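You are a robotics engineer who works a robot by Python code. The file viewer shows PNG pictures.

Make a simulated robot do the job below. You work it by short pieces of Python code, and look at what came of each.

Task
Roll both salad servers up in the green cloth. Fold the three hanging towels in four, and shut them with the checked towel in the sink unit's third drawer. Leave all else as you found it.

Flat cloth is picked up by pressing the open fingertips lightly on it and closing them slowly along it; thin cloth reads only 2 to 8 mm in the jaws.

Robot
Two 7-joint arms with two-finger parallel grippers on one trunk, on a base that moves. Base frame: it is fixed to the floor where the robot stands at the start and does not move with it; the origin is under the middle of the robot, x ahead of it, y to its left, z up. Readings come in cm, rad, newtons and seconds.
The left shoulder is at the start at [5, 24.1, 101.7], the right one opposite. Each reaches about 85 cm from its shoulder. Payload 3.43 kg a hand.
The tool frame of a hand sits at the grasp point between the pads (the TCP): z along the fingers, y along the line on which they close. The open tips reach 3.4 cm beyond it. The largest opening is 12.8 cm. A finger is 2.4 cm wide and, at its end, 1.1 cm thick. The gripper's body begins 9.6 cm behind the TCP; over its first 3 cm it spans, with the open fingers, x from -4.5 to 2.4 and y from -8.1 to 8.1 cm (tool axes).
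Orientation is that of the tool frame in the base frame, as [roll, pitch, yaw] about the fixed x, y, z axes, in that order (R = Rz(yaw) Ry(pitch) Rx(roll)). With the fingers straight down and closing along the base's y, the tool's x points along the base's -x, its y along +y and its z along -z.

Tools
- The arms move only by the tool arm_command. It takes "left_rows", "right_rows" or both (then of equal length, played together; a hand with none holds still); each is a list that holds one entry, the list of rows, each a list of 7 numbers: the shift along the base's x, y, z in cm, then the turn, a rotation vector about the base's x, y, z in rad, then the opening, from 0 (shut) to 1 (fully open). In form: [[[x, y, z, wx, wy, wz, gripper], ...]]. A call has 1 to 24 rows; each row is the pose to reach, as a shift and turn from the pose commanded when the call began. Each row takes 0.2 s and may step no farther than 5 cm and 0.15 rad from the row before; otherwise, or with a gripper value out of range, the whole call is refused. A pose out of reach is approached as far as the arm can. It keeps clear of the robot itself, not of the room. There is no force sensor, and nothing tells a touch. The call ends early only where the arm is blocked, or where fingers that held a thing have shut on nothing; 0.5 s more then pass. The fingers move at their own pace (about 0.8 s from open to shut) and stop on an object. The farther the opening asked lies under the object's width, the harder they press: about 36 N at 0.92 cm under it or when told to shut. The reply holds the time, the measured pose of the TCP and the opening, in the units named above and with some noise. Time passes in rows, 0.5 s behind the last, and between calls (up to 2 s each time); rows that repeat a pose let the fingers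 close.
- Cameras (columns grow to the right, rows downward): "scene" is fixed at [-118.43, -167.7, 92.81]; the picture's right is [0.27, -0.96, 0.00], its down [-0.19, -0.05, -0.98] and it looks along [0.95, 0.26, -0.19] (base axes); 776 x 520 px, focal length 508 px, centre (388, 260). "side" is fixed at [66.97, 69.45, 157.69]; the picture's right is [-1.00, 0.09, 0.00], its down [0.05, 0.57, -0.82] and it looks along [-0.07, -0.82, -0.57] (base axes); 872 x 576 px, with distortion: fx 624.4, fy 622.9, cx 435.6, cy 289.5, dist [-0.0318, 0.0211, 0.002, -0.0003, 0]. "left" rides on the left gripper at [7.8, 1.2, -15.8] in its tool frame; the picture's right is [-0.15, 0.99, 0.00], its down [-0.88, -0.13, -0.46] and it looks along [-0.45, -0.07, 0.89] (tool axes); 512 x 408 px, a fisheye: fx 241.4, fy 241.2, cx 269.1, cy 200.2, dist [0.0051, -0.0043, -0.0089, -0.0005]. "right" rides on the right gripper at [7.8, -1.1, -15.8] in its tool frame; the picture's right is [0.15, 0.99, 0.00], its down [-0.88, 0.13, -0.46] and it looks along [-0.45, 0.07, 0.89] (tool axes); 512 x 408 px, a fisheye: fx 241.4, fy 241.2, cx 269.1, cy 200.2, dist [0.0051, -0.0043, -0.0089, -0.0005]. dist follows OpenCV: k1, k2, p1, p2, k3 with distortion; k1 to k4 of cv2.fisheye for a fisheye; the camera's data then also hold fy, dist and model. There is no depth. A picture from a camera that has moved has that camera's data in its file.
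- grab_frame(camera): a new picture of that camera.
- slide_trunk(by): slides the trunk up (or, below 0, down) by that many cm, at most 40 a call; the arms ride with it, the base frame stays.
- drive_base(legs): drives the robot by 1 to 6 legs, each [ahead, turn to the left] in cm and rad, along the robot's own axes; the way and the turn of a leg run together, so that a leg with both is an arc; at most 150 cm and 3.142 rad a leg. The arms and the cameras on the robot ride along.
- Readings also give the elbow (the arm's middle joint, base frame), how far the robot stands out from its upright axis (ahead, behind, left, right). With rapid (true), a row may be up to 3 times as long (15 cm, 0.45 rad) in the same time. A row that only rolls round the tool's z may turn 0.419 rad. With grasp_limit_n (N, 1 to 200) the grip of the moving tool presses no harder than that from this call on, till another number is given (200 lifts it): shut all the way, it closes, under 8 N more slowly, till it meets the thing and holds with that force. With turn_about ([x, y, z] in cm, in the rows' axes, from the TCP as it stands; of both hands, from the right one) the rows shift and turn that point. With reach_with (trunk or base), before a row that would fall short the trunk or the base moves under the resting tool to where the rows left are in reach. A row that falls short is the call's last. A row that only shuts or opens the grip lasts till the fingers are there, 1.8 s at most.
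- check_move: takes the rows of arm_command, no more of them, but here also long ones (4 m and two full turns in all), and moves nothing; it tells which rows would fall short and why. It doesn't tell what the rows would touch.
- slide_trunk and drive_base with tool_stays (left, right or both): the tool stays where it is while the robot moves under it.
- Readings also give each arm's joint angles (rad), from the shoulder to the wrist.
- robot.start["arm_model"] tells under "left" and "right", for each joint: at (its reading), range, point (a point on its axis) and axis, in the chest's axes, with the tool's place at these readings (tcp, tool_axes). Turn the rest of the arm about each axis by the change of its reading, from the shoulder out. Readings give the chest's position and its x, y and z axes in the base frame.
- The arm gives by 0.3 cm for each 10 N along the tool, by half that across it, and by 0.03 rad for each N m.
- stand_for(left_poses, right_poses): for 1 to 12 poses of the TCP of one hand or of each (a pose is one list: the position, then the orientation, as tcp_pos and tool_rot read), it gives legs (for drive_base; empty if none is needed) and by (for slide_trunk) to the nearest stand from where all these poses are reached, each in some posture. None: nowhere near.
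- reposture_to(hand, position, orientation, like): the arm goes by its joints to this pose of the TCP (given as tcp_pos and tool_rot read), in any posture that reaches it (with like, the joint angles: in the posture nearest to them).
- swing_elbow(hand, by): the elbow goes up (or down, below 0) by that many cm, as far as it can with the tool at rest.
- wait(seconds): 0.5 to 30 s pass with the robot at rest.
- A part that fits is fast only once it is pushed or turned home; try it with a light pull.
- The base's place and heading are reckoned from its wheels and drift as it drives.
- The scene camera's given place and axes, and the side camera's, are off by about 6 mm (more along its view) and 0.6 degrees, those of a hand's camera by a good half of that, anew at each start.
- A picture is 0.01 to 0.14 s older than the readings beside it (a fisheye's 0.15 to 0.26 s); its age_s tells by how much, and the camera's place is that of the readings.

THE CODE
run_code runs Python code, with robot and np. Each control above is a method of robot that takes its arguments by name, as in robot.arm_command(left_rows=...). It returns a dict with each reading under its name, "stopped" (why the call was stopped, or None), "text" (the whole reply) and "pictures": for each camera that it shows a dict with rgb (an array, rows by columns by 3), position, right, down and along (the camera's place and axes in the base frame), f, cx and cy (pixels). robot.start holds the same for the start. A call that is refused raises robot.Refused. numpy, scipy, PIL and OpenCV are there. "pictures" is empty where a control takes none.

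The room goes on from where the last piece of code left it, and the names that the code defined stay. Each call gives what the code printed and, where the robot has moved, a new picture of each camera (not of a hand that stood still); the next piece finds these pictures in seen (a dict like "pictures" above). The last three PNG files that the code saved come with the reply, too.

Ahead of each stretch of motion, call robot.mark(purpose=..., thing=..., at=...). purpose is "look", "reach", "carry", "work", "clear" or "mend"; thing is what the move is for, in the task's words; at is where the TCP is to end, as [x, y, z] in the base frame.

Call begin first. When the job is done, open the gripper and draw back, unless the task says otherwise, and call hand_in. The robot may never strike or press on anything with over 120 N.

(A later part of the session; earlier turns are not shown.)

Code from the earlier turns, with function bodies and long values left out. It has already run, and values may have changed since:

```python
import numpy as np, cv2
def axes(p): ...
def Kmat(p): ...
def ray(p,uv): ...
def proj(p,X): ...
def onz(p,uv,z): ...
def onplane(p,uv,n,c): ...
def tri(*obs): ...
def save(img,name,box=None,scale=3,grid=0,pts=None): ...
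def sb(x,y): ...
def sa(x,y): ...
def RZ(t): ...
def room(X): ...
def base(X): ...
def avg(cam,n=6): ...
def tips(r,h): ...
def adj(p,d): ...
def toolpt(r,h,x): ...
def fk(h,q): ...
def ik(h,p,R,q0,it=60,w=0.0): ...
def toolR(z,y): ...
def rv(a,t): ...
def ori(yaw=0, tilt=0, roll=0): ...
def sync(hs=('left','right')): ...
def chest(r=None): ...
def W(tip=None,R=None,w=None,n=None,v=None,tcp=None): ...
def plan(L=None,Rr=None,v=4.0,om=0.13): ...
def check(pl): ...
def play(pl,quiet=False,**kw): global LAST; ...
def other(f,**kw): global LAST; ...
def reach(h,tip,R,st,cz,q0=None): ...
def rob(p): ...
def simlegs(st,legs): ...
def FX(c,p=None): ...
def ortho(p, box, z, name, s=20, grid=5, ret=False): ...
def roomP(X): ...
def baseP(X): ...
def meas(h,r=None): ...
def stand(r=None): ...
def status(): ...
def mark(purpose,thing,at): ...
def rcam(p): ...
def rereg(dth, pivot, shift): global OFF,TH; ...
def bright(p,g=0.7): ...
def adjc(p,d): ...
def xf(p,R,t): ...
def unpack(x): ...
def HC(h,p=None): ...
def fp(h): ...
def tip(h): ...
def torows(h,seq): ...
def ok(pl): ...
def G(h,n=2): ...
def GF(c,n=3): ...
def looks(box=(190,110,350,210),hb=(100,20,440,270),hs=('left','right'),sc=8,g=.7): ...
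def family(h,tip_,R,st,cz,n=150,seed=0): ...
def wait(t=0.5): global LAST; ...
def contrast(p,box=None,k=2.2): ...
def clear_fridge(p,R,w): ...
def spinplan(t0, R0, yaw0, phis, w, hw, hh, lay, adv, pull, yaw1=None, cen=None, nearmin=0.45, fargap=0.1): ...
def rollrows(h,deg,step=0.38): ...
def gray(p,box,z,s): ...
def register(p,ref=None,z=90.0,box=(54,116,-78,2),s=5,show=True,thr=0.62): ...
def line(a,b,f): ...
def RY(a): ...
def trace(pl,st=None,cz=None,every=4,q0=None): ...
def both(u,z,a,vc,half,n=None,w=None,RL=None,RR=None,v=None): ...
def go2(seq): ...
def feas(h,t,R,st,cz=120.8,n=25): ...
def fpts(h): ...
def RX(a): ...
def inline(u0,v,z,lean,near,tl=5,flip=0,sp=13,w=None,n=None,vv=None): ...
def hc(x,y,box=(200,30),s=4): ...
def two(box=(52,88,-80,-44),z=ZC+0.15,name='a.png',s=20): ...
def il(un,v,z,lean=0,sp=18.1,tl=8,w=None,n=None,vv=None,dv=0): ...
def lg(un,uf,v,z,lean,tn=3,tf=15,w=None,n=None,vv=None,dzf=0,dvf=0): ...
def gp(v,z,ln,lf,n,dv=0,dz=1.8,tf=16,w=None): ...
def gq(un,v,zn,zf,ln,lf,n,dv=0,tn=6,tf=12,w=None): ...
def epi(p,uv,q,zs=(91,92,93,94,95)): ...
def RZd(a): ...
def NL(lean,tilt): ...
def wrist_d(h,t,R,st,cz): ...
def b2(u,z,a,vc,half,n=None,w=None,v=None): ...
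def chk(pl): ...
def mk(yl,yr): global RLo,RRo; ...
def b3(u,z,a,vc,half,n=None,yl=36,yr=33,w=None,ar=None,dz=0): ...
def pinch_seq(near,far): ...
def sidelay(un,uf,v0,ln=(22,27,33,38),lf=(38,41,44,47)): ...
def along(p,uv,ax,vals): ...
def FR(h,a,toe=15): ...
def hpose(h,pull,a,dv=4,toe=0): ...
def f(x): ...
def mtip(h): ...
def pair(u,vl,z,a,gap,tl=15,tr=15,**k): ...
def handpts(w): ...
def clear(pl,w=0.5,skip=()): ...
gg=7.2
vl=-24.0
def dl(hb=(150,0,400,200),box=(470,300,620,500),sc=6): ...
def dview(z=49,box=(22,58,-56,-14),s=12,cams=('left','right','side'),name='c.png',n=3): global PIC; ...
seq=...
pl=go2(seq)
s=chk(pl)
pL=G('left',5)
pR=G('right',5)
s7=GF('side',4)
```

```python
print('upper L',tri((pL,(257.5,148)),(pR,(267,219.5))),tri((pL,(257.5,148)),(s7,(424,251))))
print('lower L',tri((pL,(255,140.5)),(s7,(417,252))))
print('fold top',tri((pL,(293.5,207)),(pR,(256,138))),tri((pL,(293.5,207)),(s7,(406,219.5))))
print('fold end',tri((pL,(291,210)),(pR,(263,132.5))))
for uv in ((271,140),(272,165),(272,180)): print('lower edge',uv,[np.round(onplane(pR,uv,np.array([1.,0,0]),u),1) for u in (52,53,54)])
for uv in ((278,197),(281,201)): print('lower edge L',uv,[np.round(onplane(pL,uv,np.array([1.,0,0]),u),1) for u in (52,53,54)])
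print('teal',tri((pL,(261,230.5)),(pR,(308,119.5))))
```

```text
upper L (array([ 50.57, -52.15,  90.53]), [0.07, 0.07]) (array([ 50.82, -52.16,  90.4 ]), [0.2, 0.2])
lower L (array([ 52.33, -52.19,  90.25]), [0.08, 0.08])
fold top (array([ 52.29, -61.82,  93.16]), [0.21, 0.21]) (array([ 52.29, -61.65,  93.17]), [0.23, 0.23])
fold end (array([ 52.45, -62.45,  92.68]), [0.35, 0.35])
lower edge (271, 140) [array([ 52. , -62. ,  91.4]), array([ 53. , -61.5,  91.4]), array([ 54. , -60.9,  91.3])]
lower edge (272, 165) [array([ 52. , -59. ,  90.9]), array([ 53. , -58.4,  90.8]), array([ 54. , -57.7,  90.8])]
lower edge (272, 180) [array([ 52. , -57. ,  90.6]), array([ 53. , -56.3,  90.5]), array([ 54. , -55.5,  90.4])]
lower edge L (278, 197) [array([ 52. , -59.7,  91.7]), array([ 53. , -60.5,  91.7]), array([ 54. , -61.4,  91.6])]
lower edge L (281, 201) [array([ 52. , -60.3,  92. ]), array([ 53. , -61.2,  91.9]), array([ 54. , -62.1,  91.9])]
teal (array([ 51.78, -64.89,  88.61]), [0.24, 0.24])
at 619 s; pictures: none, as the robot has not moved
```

```python
mark('reach','orange towel',(50.6,-53.1,91.4))
gg=6.9
pl=go2([pair(53.9,-54.1,91.4,0,gg,v=2.2),(W(n=1),W(n=1)),(W(w=0,n=1),W(w=0,n=1)),(W(n=1),W(n=1))])
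s=chk(pl); print(s,clear(pl,1))
if 'every row' in s: play(pl)
looks(box=(370,190,500,290),hb=(200,100,340,240),sc=8)
```

```text
6 rows: every row is in reach {('left', 'slab'): (0.2, 2), ('right', 'slab'): (0.2, 2)}
left tip [ 53.86 -54.07  91.28] err [-0.05  0.02 -0.13] rot err [-0.001, -0.004, 0.003] w 0.26 q [ 1.28  0.26 -1.62  1.75 -0.33 -1.25  0.08] elbow [ 24. -17.  94.]
right tip [ 53.92 -61.    91.34] err [ 0.02 -0.01 -0.07] rot err [0.003, -0.001, 0.003] w 0.29 q [ 1.54  0.86 -1.93  2.04 -0.43 -1.    0.4 ] elbow [ 16. -94. 101.]
t 622.4 stand [-10.196, -47.569, -0.002] chest z 102.83 out [64.0, 28.0, 35.0, 53.0] stopped None
at 622 s; pictures: scene, right, left, side, h.png, s.png
```

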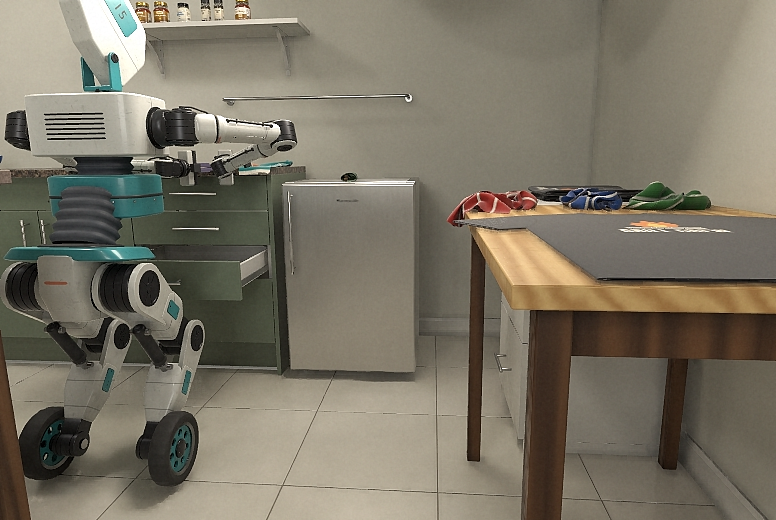

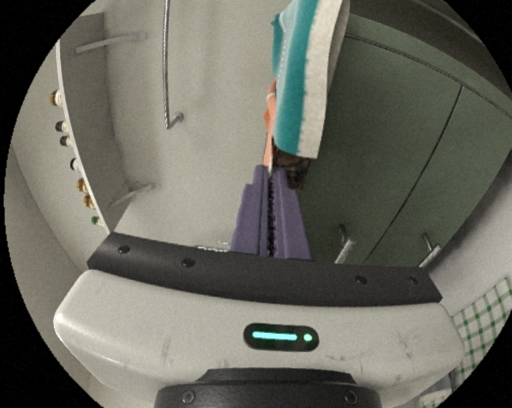

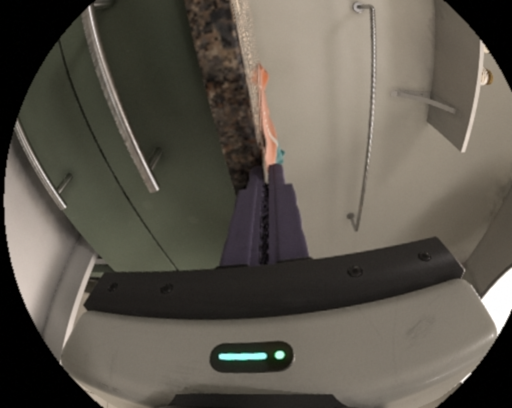

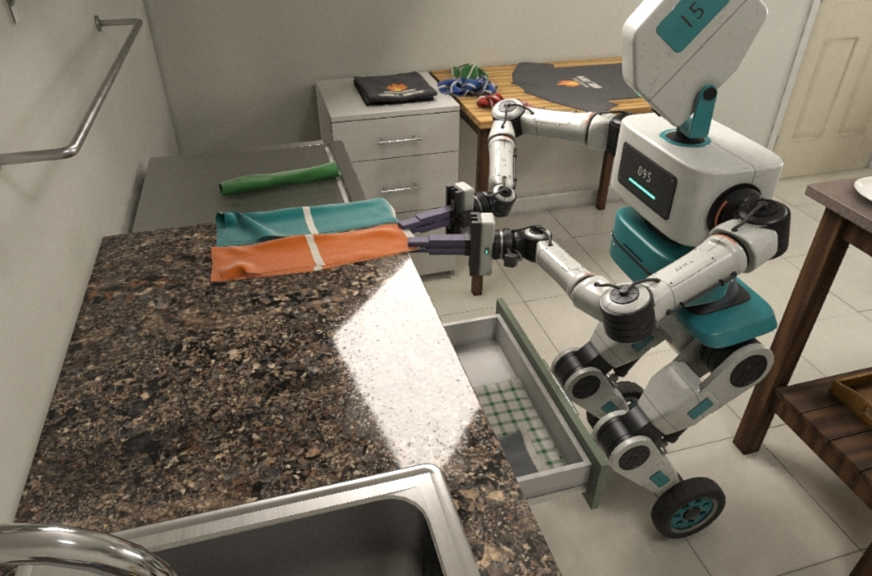

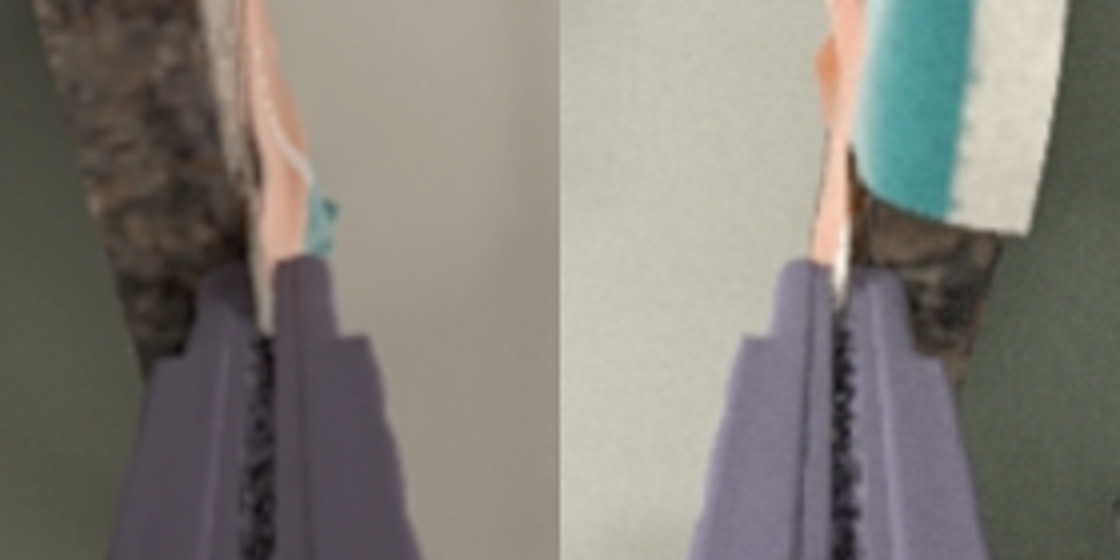

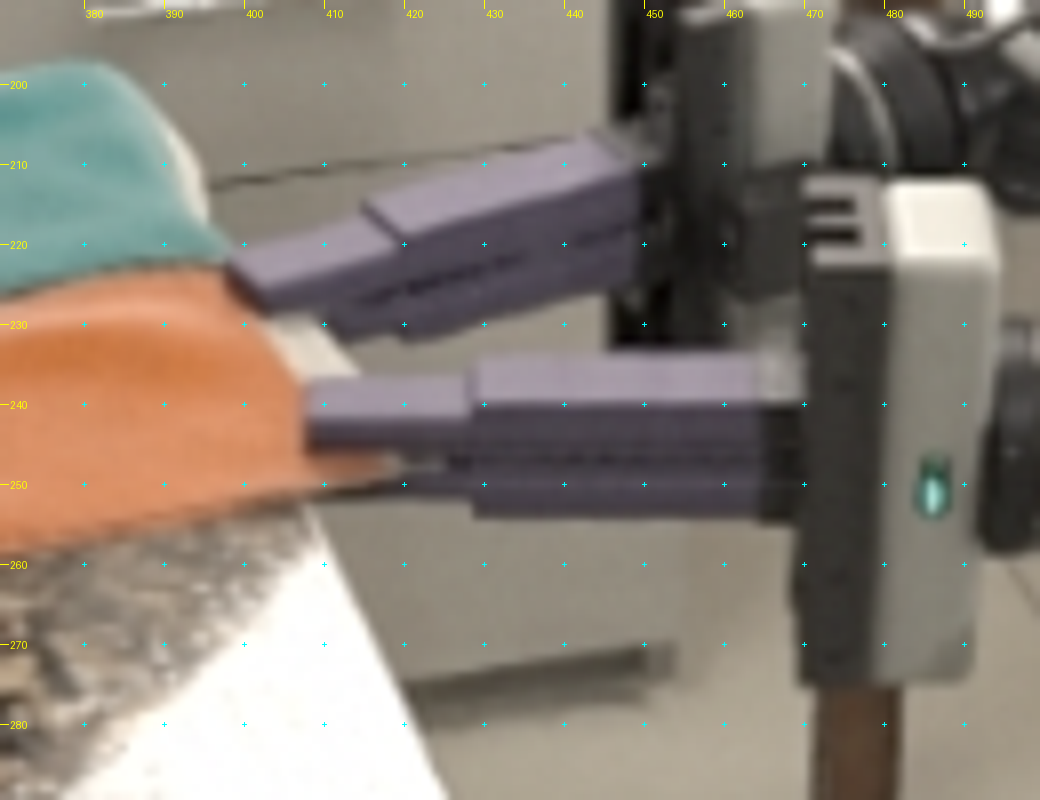

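```python
mark('carry','orange towel',(29,-38.4,96))
vl=-39.3
seq=[pair(51.2,-53.9,95.5,8,gg,v=2),pair(47.5,-53,106,20,gg,v=3),pair(45.5,-51.5,119,32,gg,v=3.5),pair(44,-50.5,127.5,40,gg,v=2.5),pair(41,-49.5,129,45,gg,v=1.6),pair(37,-46.5,122,55,gg,v=2.8),pair(32,-41.5,103,70,gg,v=3.8),pair(28.6,vl,92.5,77,gg,v=2),(W(n=1),W(n=1))]
pl=go2(seq); print(len(pl['left']),clear(pl)); s=chk(pl); print(s)
if 'every row' in s: 
    play(pl)
    looks(box=(470,220,620,470),hb=(160,0,400,200),sc=5,g=.6)
```

```text
35 {('left', 'slab'): (1.3, 0), ('right', 'slab'): (1.3, 0)}
35 rows: every row is in reach
left tip [ 28.52 -39.3   92.39] err [-0.08  0.01 -0.11] rot err [-0.003, 0.003, 0.001] w 0.26 q [ 1.8   0.74 -1.28  2.14  1.78 -1.55 -0.15] elbow [ 18.  -4. 109.]
right tip [ 28.6  -46.2   92.45] err [-0.    0.01 -0.05] rot err [-0.002, -0.001, -0.002] w 0.29 q [ 2.19  0.43 -1.7   1.98  1.93 -1.21 -0.07] elbow [ 19. -83. 119.]
t 630.4 stand [-10.196, -47.569, -0.002] chest z 102.79 out [42.0, 28.0, 50.0, 41.0] stopped None
at 632 s; pictures: scene, right, left, side, h.png, s.png
```

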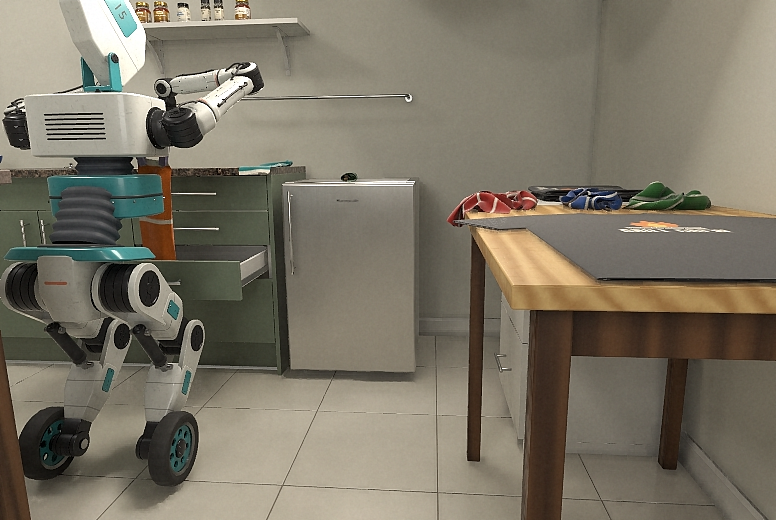

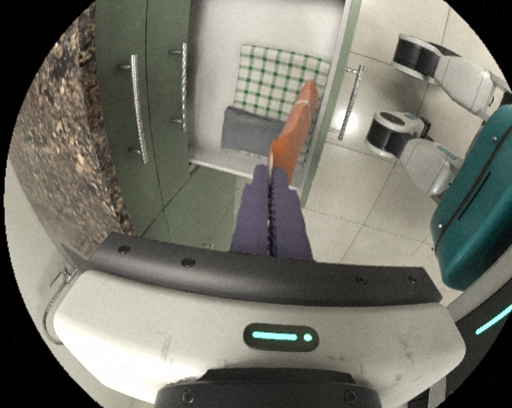

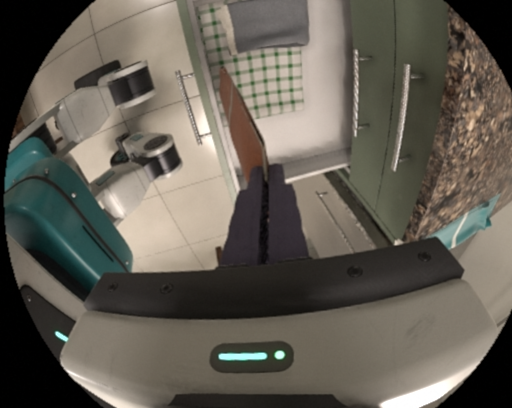

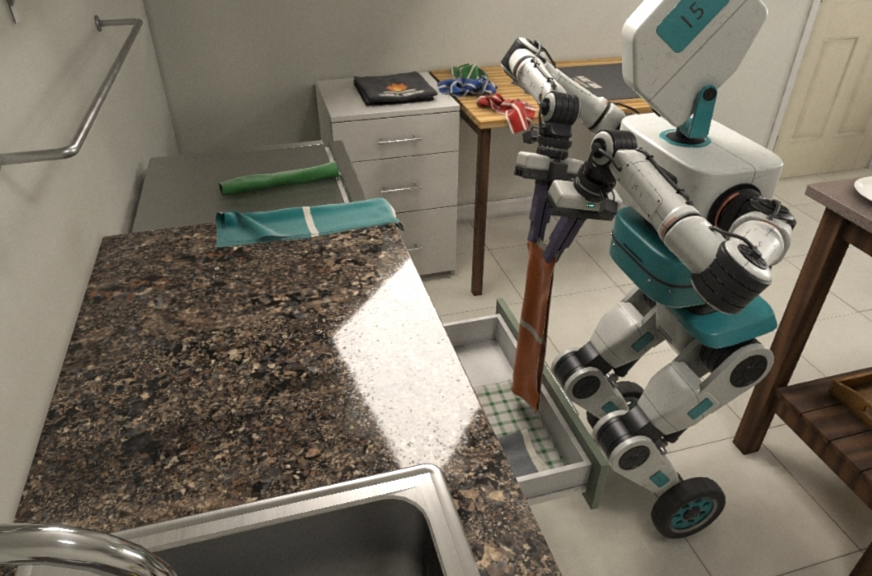

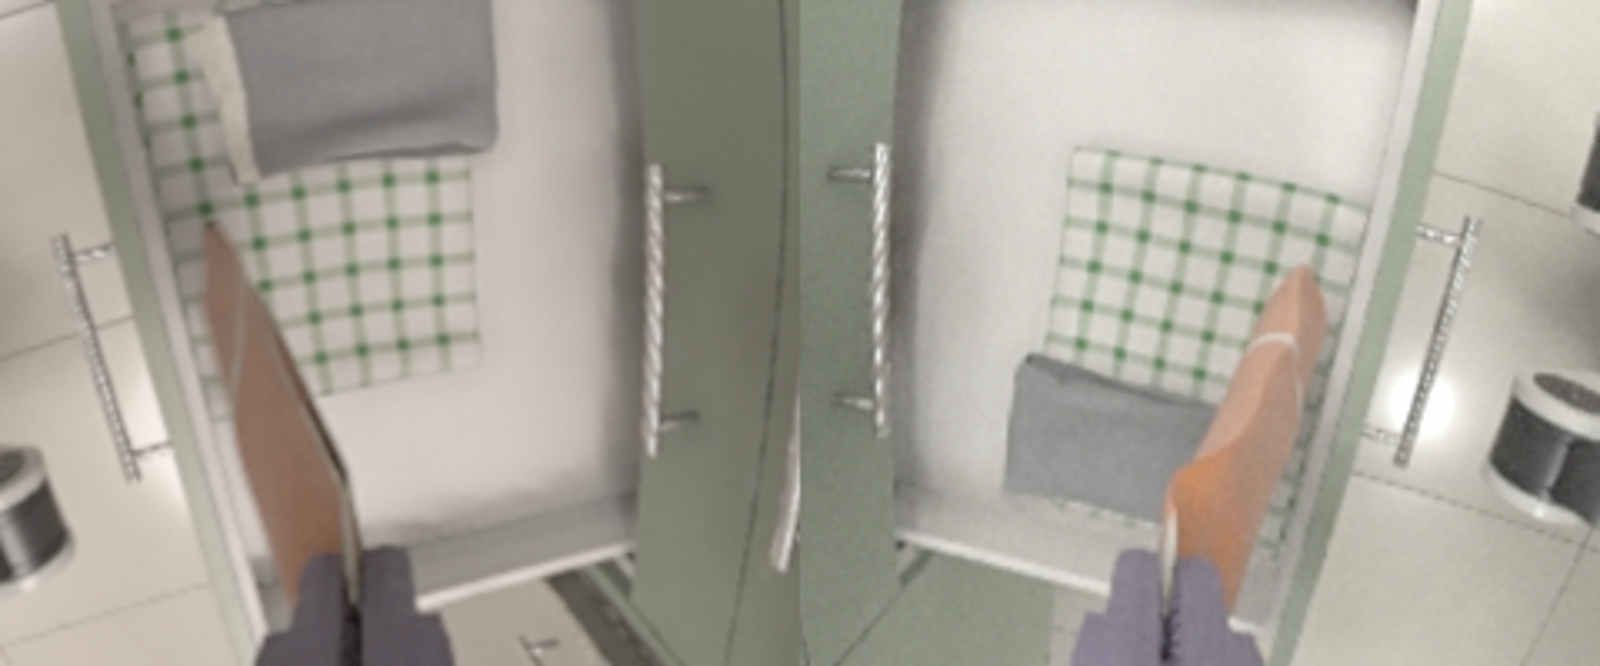

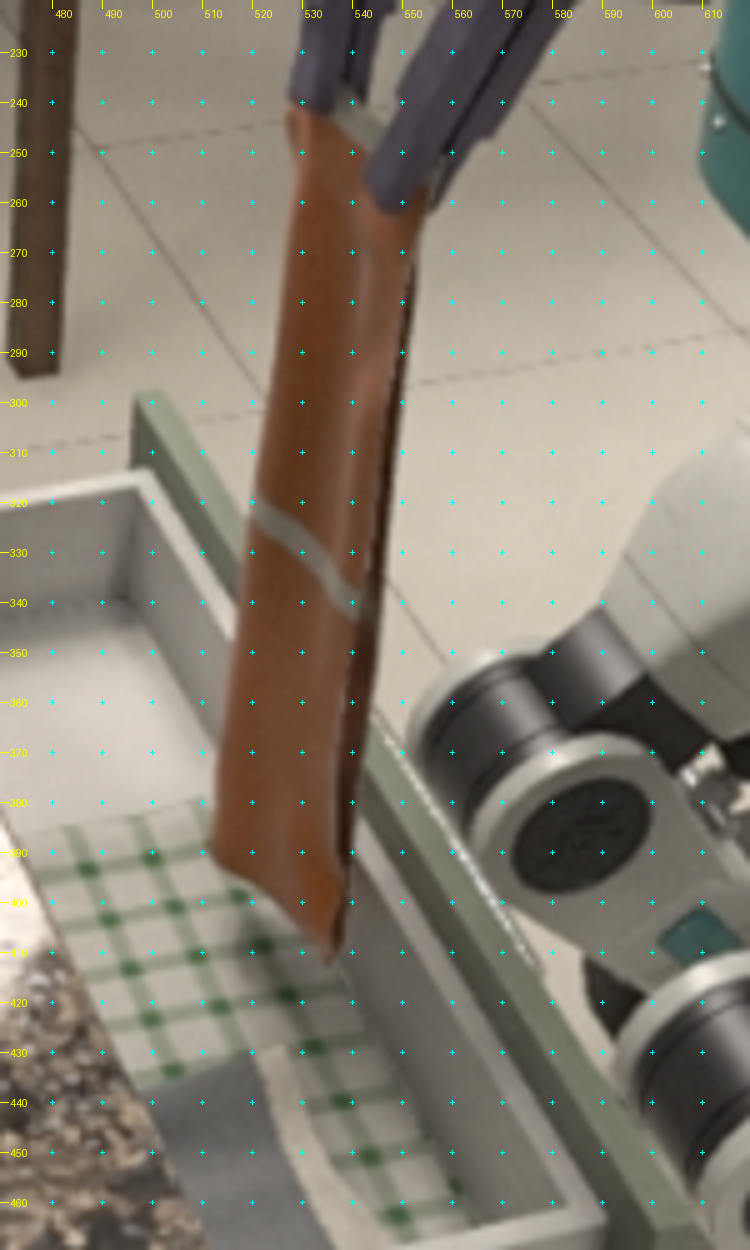

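```python
pL=G('left',4); pR=G('right',4); s6=GF('side',4)
print(tri((pL,(223.5,66.3)),(s6,(535.5,412.5))),tri((pR,(311,79.5)),(s6,(512,391))))
dview(49.3,(22,58,-56,-14),14,cams=('left','right'))
```

```text
(array([ 29.14, -35.61,  52.95]), [0.24, 0.24]) (array([ 29.83, -46.65,  49.52]), [0.24, 0.24])
at 632 s; pictures: c.png
```

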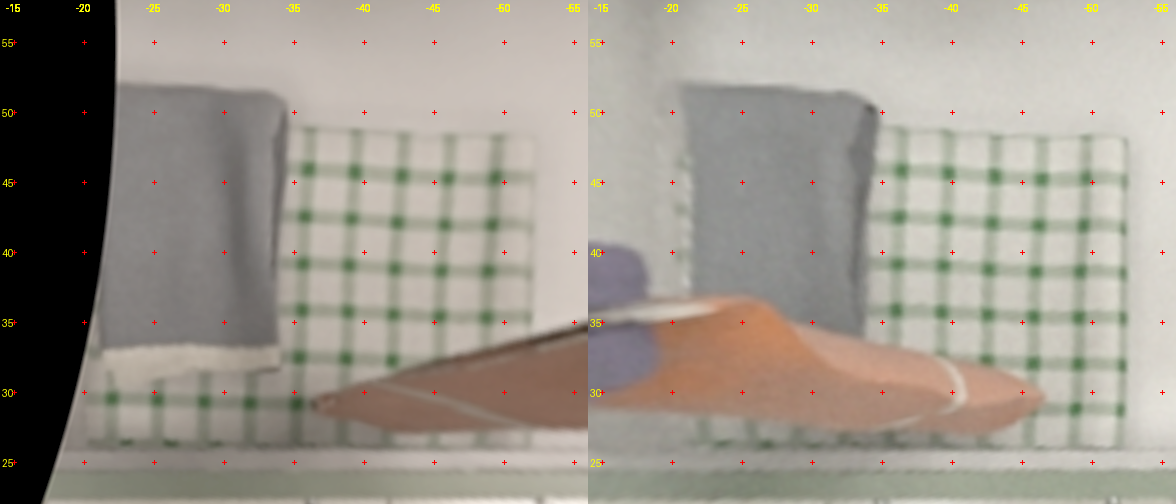

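```python
mark('work','fold orange towel',(33.8,-39,54.2))
vl=-39.8
seq=[pair(28.1,vl,89.3,78,gg,v=1.3),pair(28.6,vl,87.9,77,gg,v=0.9),pair(32.2,vl,86.6,74,gg,v=1.5),pair(39.8,vl,83.4,68,gg,v=1.8),(W(n=1),W(n=1))]
pl=go2(seq); print(len(pl['left']),clear(pl)); s=chk(pl); print(s)
if 'every row' in s: 
    play(pl); dview(49,(22,54,-56,-28),18)
```

```text
14 {}
14 rows: every row is in reach
left tip [ 39.79 -39.84  83.27] err [-0.01 -0.02 -0.14] rot err [-0.004, -0.001, -0.004] w 0.26 q [ 1.61  0.71 -1.46  1.98  1.36 -1.31 -0.32] elbow [ 20.  -5. 104.]
right tip [ 39.87 -46.74  83.33] err [ 0.07 -0.05 -0.08] rot err [0.004, -0.0, 0.0] w 0.29 q [ 2.    0.39 -1.92  1.85  1.56 -0.98 -0.13] elbow [ 22. -82. 115.]
t 634.6 stand [-10.196, -47.569, -0.002] chest z 102.89 out [52.0, 28.0, 49.0, 40.0] stopped None
at 635 s; pictures: scene, right, left, side, c.png
```

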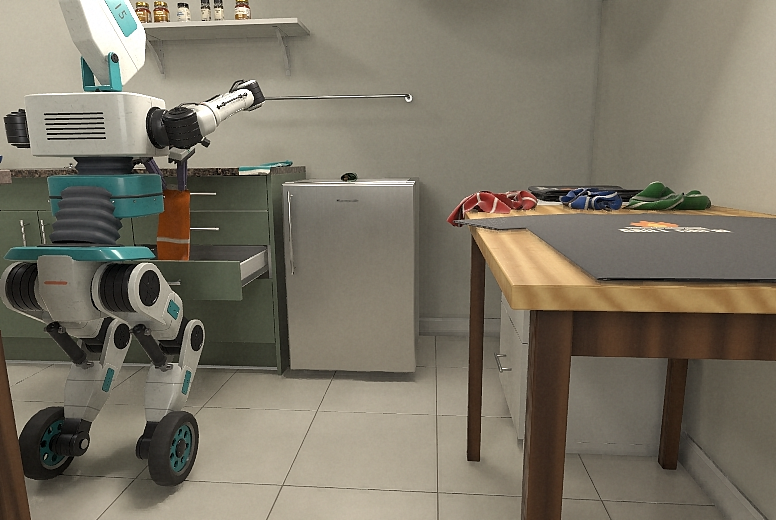

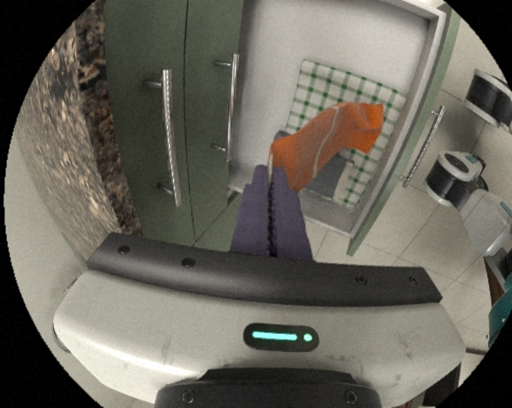

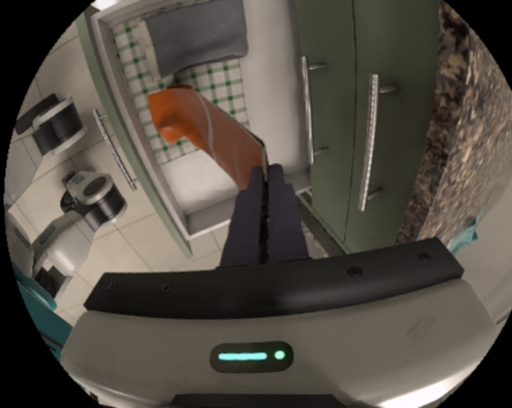

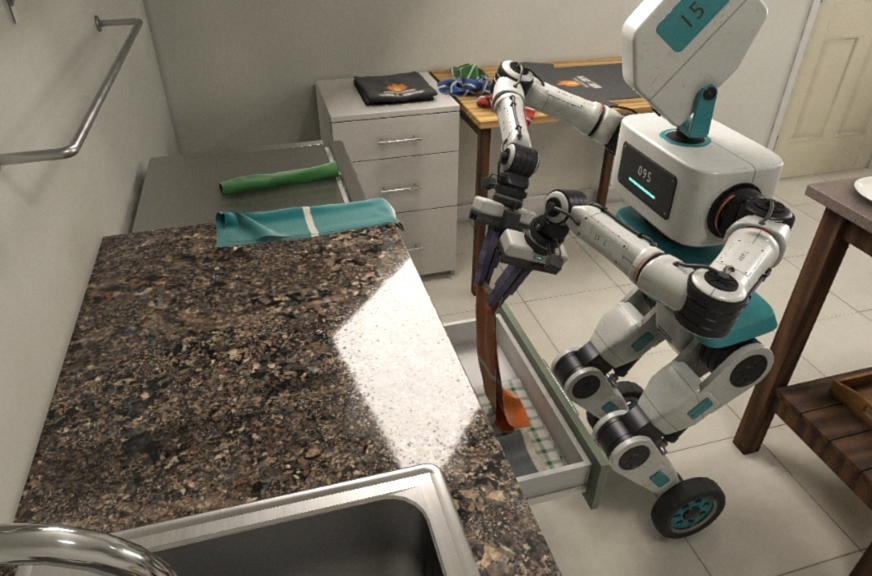

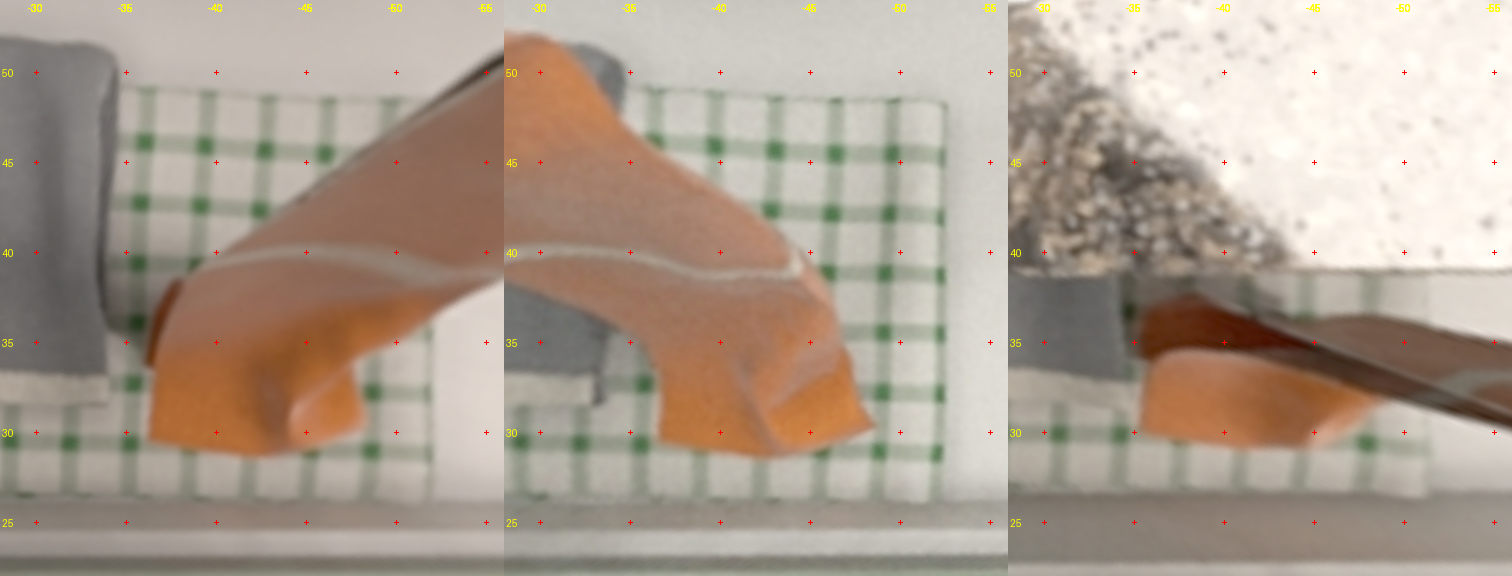

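```python
pL=G('left',6); pR=G('right',6); s6=GF('side',6)
save(bright(pL,.55),'a.png',(135,70,225,160),10,10)
save(bright(pR,.6),'b.png',(315,90,400,175),10,10)
save(bright(s6,.55),'c.png',(470,365,545,445),12,10)
```

```text
at 635 s; pictures: a.png, b.png, c.png
```

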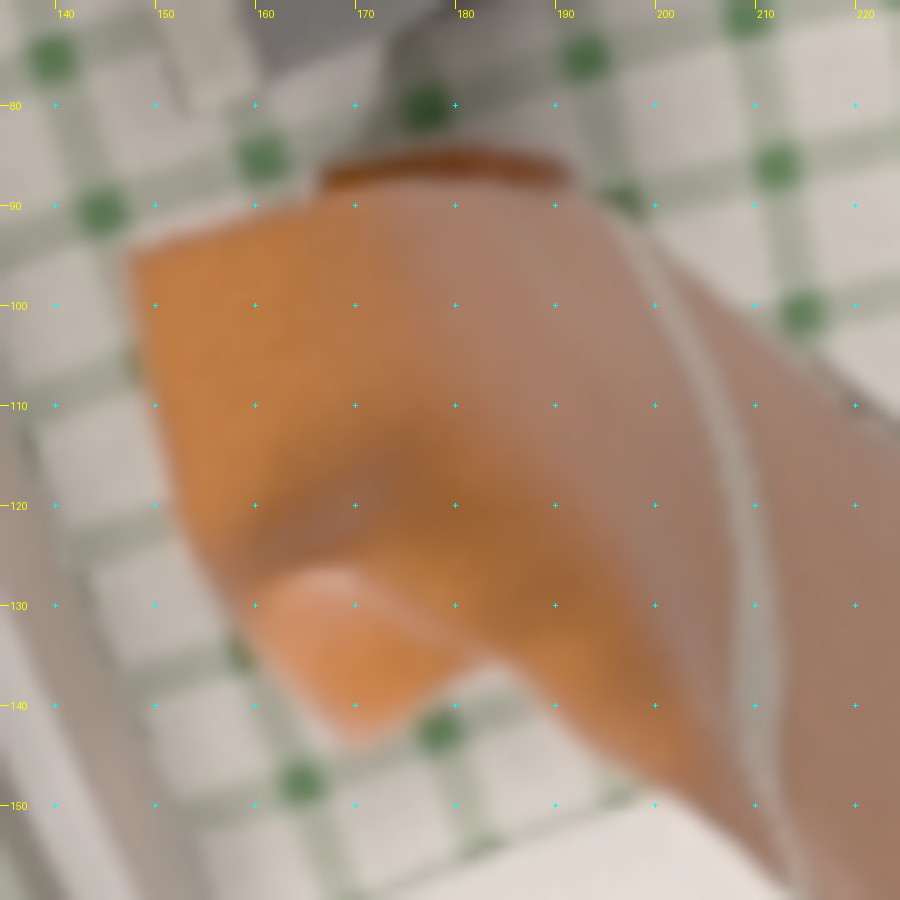

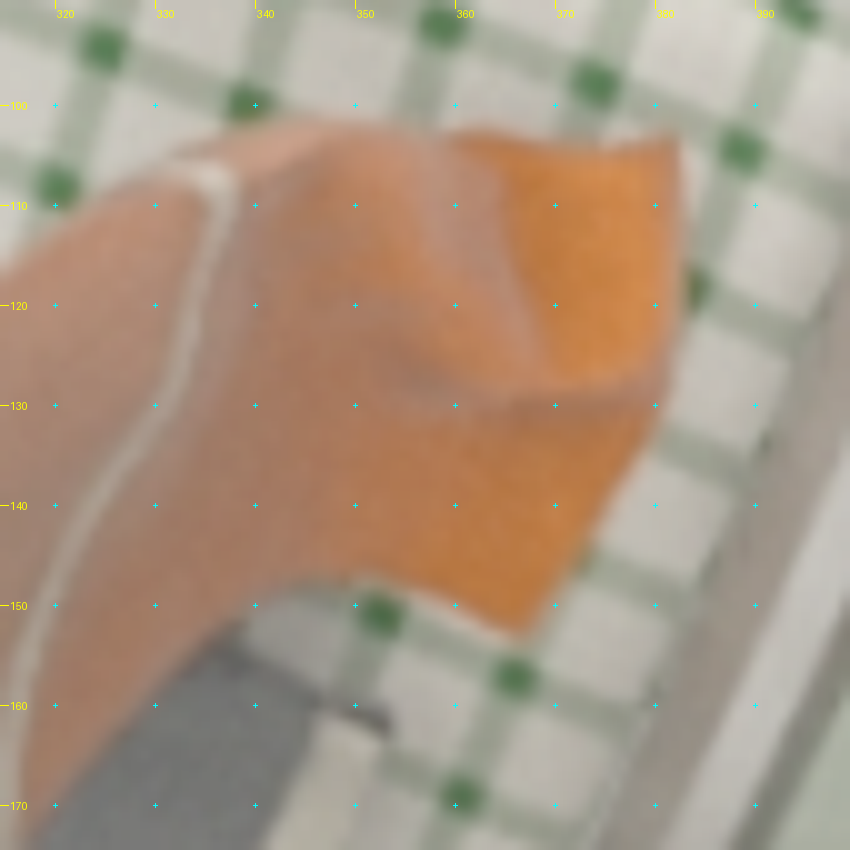

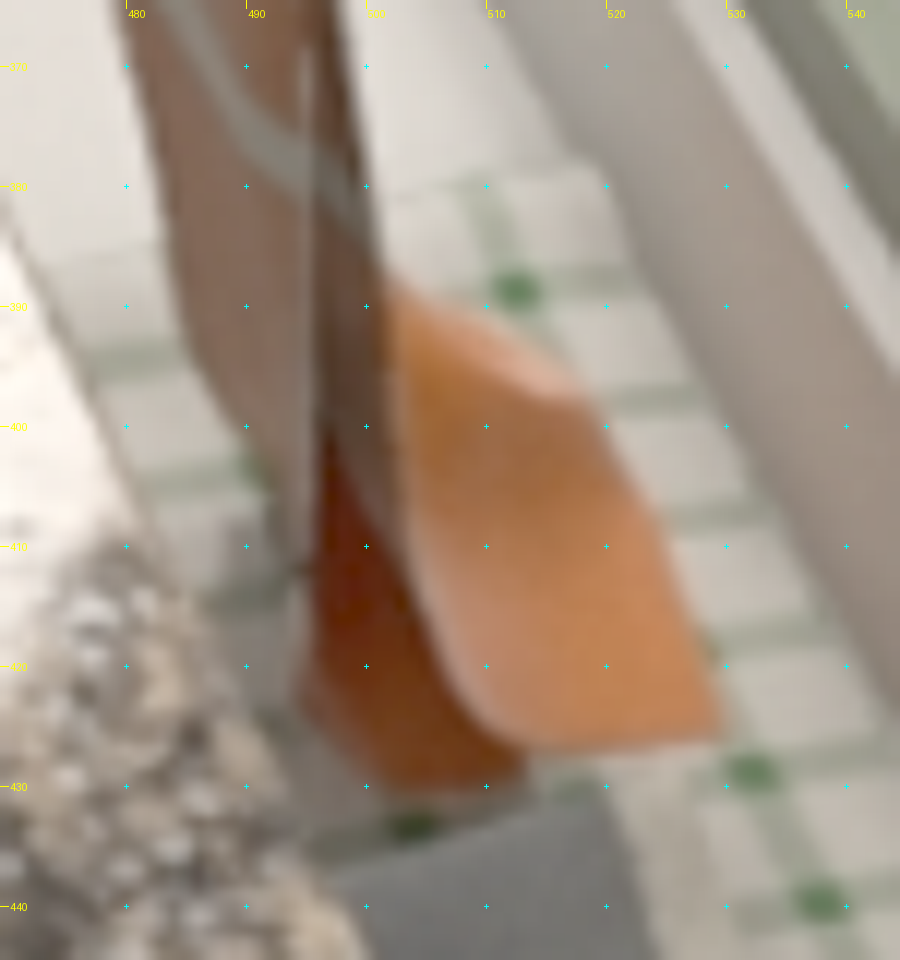

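```python
pl=go2([pair(43.3,vl,83.6,66,gg,v=1.2),(W(n=1),W(n=1))]); s=chk(pl); print(s)
if 'every row' in s: 
    play(pl); dview(49,(22,54,-56,-28),18); save(bright(PIC['side'],.55),'b.png',(460,365,545,445),11,10)
```

```text
4 rows: every row is in reach
left tip [ 43.29 -39.78  83.47] err [-0.    0.03 -0.13] rot err [-0.002, 0.002, -0.003] w 0.26 q [ 1.6   0.68 -1.46  1.87  1.34 -1.29 -0.4 ] elbow [ 20.  -6. 104.]
right tip [ 43.29 -46.73  83.6 ] err [-0.01 -0.04 -0.  ] rot err [0.0, 0.0, 0.002] w 0.29 q [ 1.97  0.37 -1.91  1.75  1.55 -0.97 -0.21] elbow [ 22. -81. 114.]
t 636.5 stand [-10.196, -47.569, -0.002] chest z 102.89 out [55.0, 28.0, 48.0, 40.0] stopped None
at 637 s; pictures: scene, right, left, side, c.png, b.png
```

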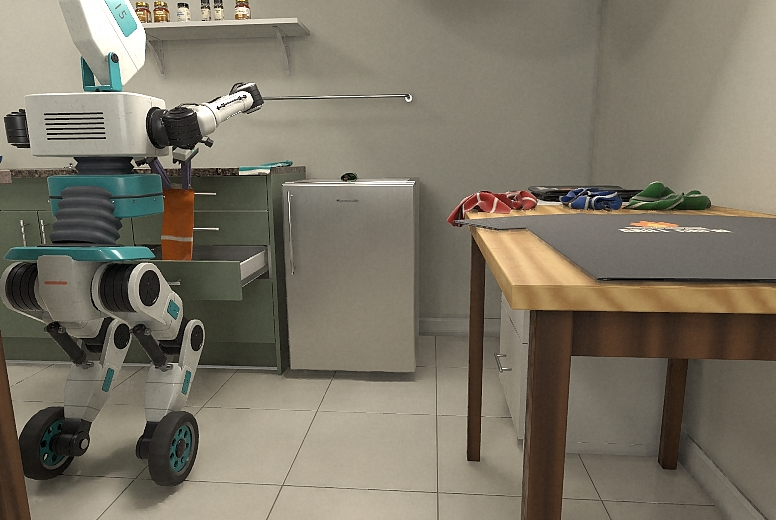

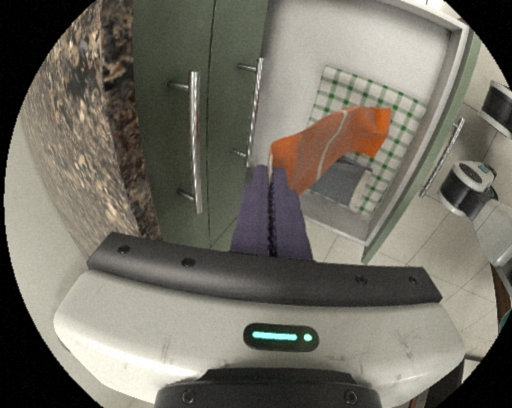

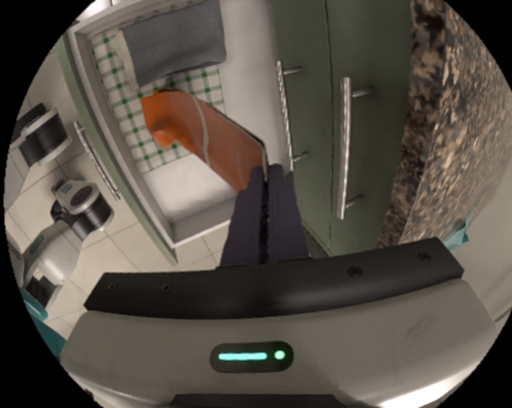

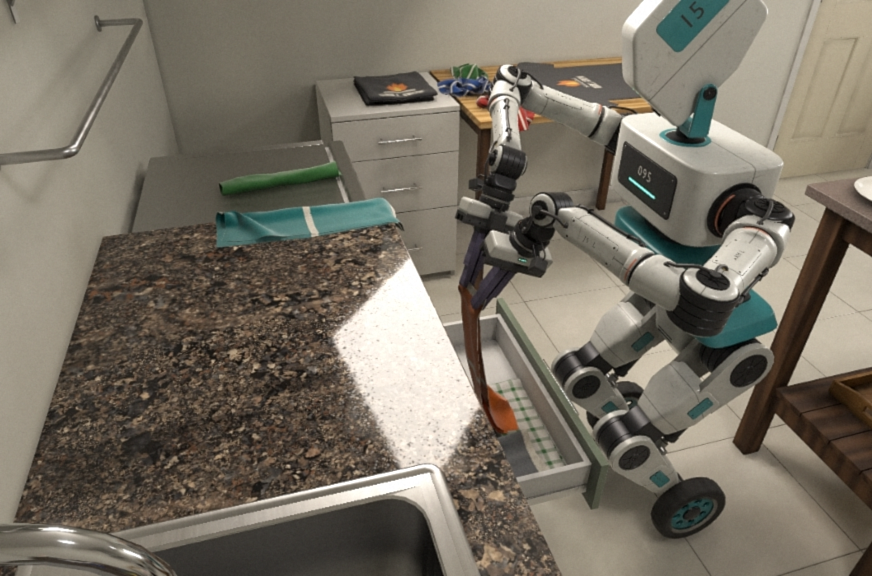

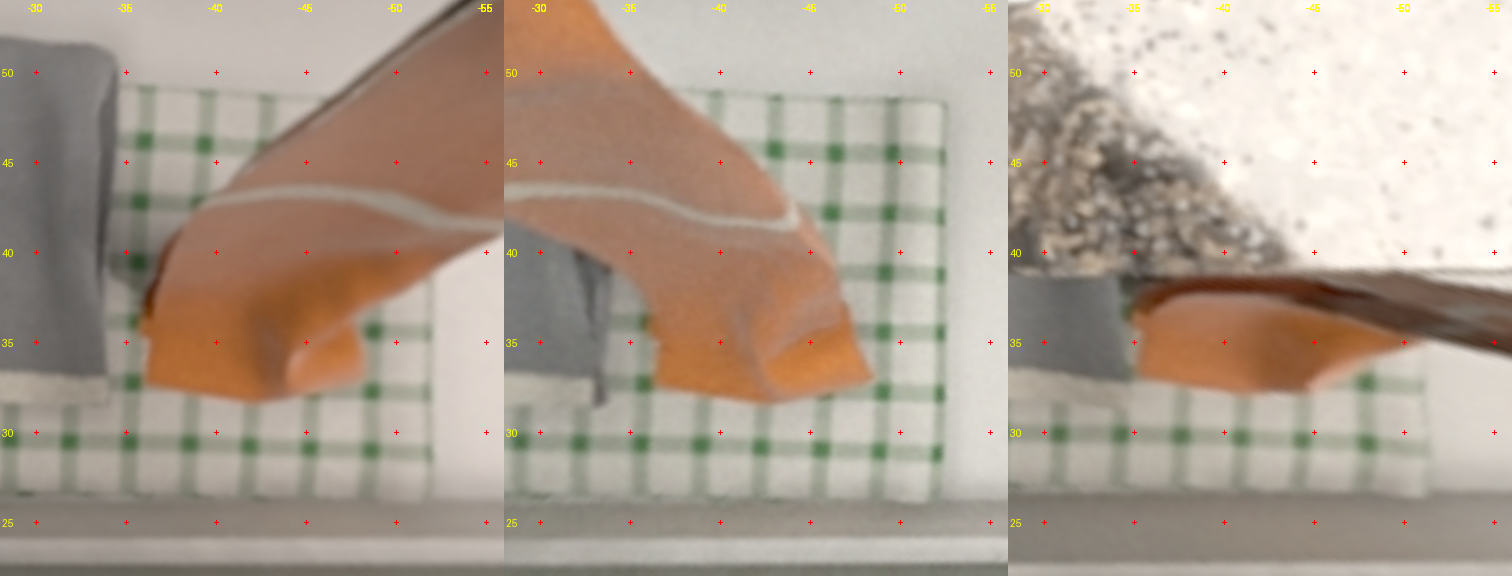

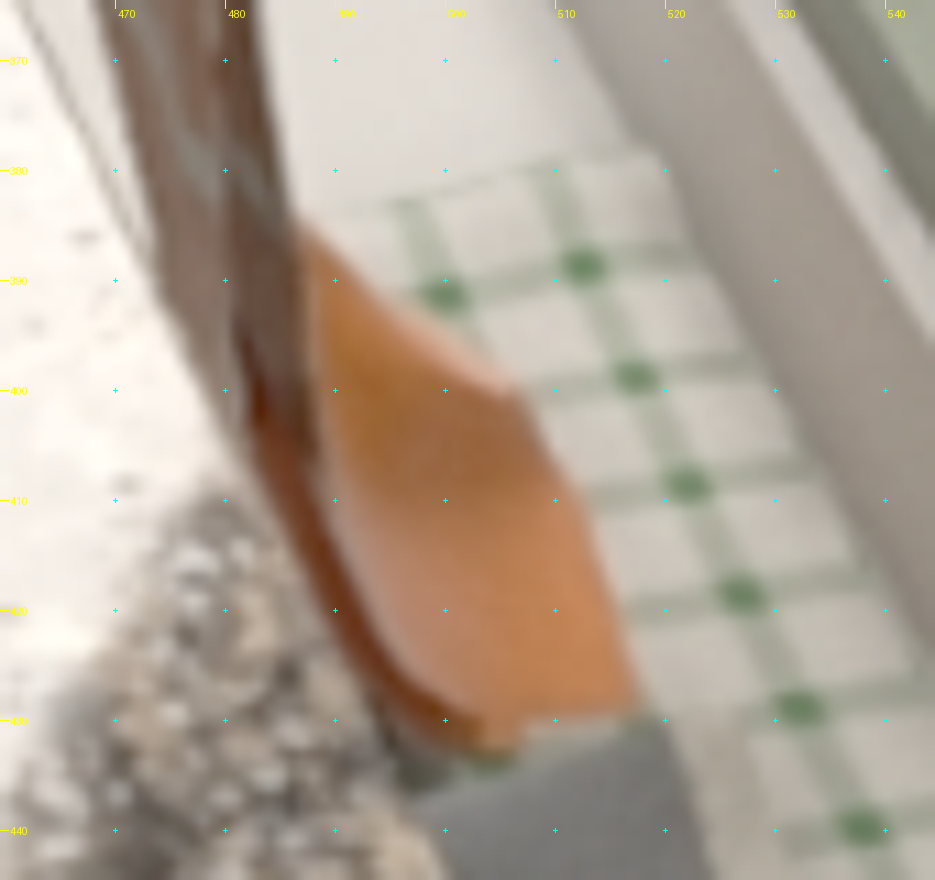

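```python
seq=[pair(47.3,vl,78.5,60,gg,v=2.2),pair(50.5,vl,72.8,55,gg,v=2.2),pair(50.9,vl,68.2,53,gg,v=1.6),pair(48,vl,63.6,57,gg,v=1.8),pair(42.6,vl,58.7,65,gg,v=2),pair(38,vl,54.8,72,gg,v=1.6),(W(n=1),W(n=1))]
pl=go2(seq); print(len(pl['left']),clear(pl)); s=chk(pl); print(s)
if 'every row' in s: 
    play(pl); looks(box=None,hb=(100,40,420,280),g=.6); dview(49.8,(24,60,-56,-28),18,cams=('left','right'))
```

```text
22 {('left', 'h2'): (2.3, 9), ('right', 'h2'): (2.3, 9)}
22 rows: every row is in reach
left tip [ 37.92 -39.82  54.72] err [-0.09 -0.02 -0.08] rot err [-0.0, -0.002, 0.002] w 0.26 q [ 1.1   0.61 -1.73  1.7   0.86 -0.87 -0.27] elbow [18. -7. 91.]
right tip [ 38.04 -46.74  54.76] err [ 0.04 -0.05 -0.04] rot err [0.001, 0.0, 0.002] w 0.29 q [ 1.43  0.24 -2.17  1.57  0.97 -0.67  0.12] elbow [ 25. -77.  98.]
t 641.7 stand [-10.196, -47.569, -0.002] chest z 102.93 out [51.0, 28.0, 47.0, 37.0] stopped None
at 642 s; pictures: scene, right, left, side, h.png, c.png
```

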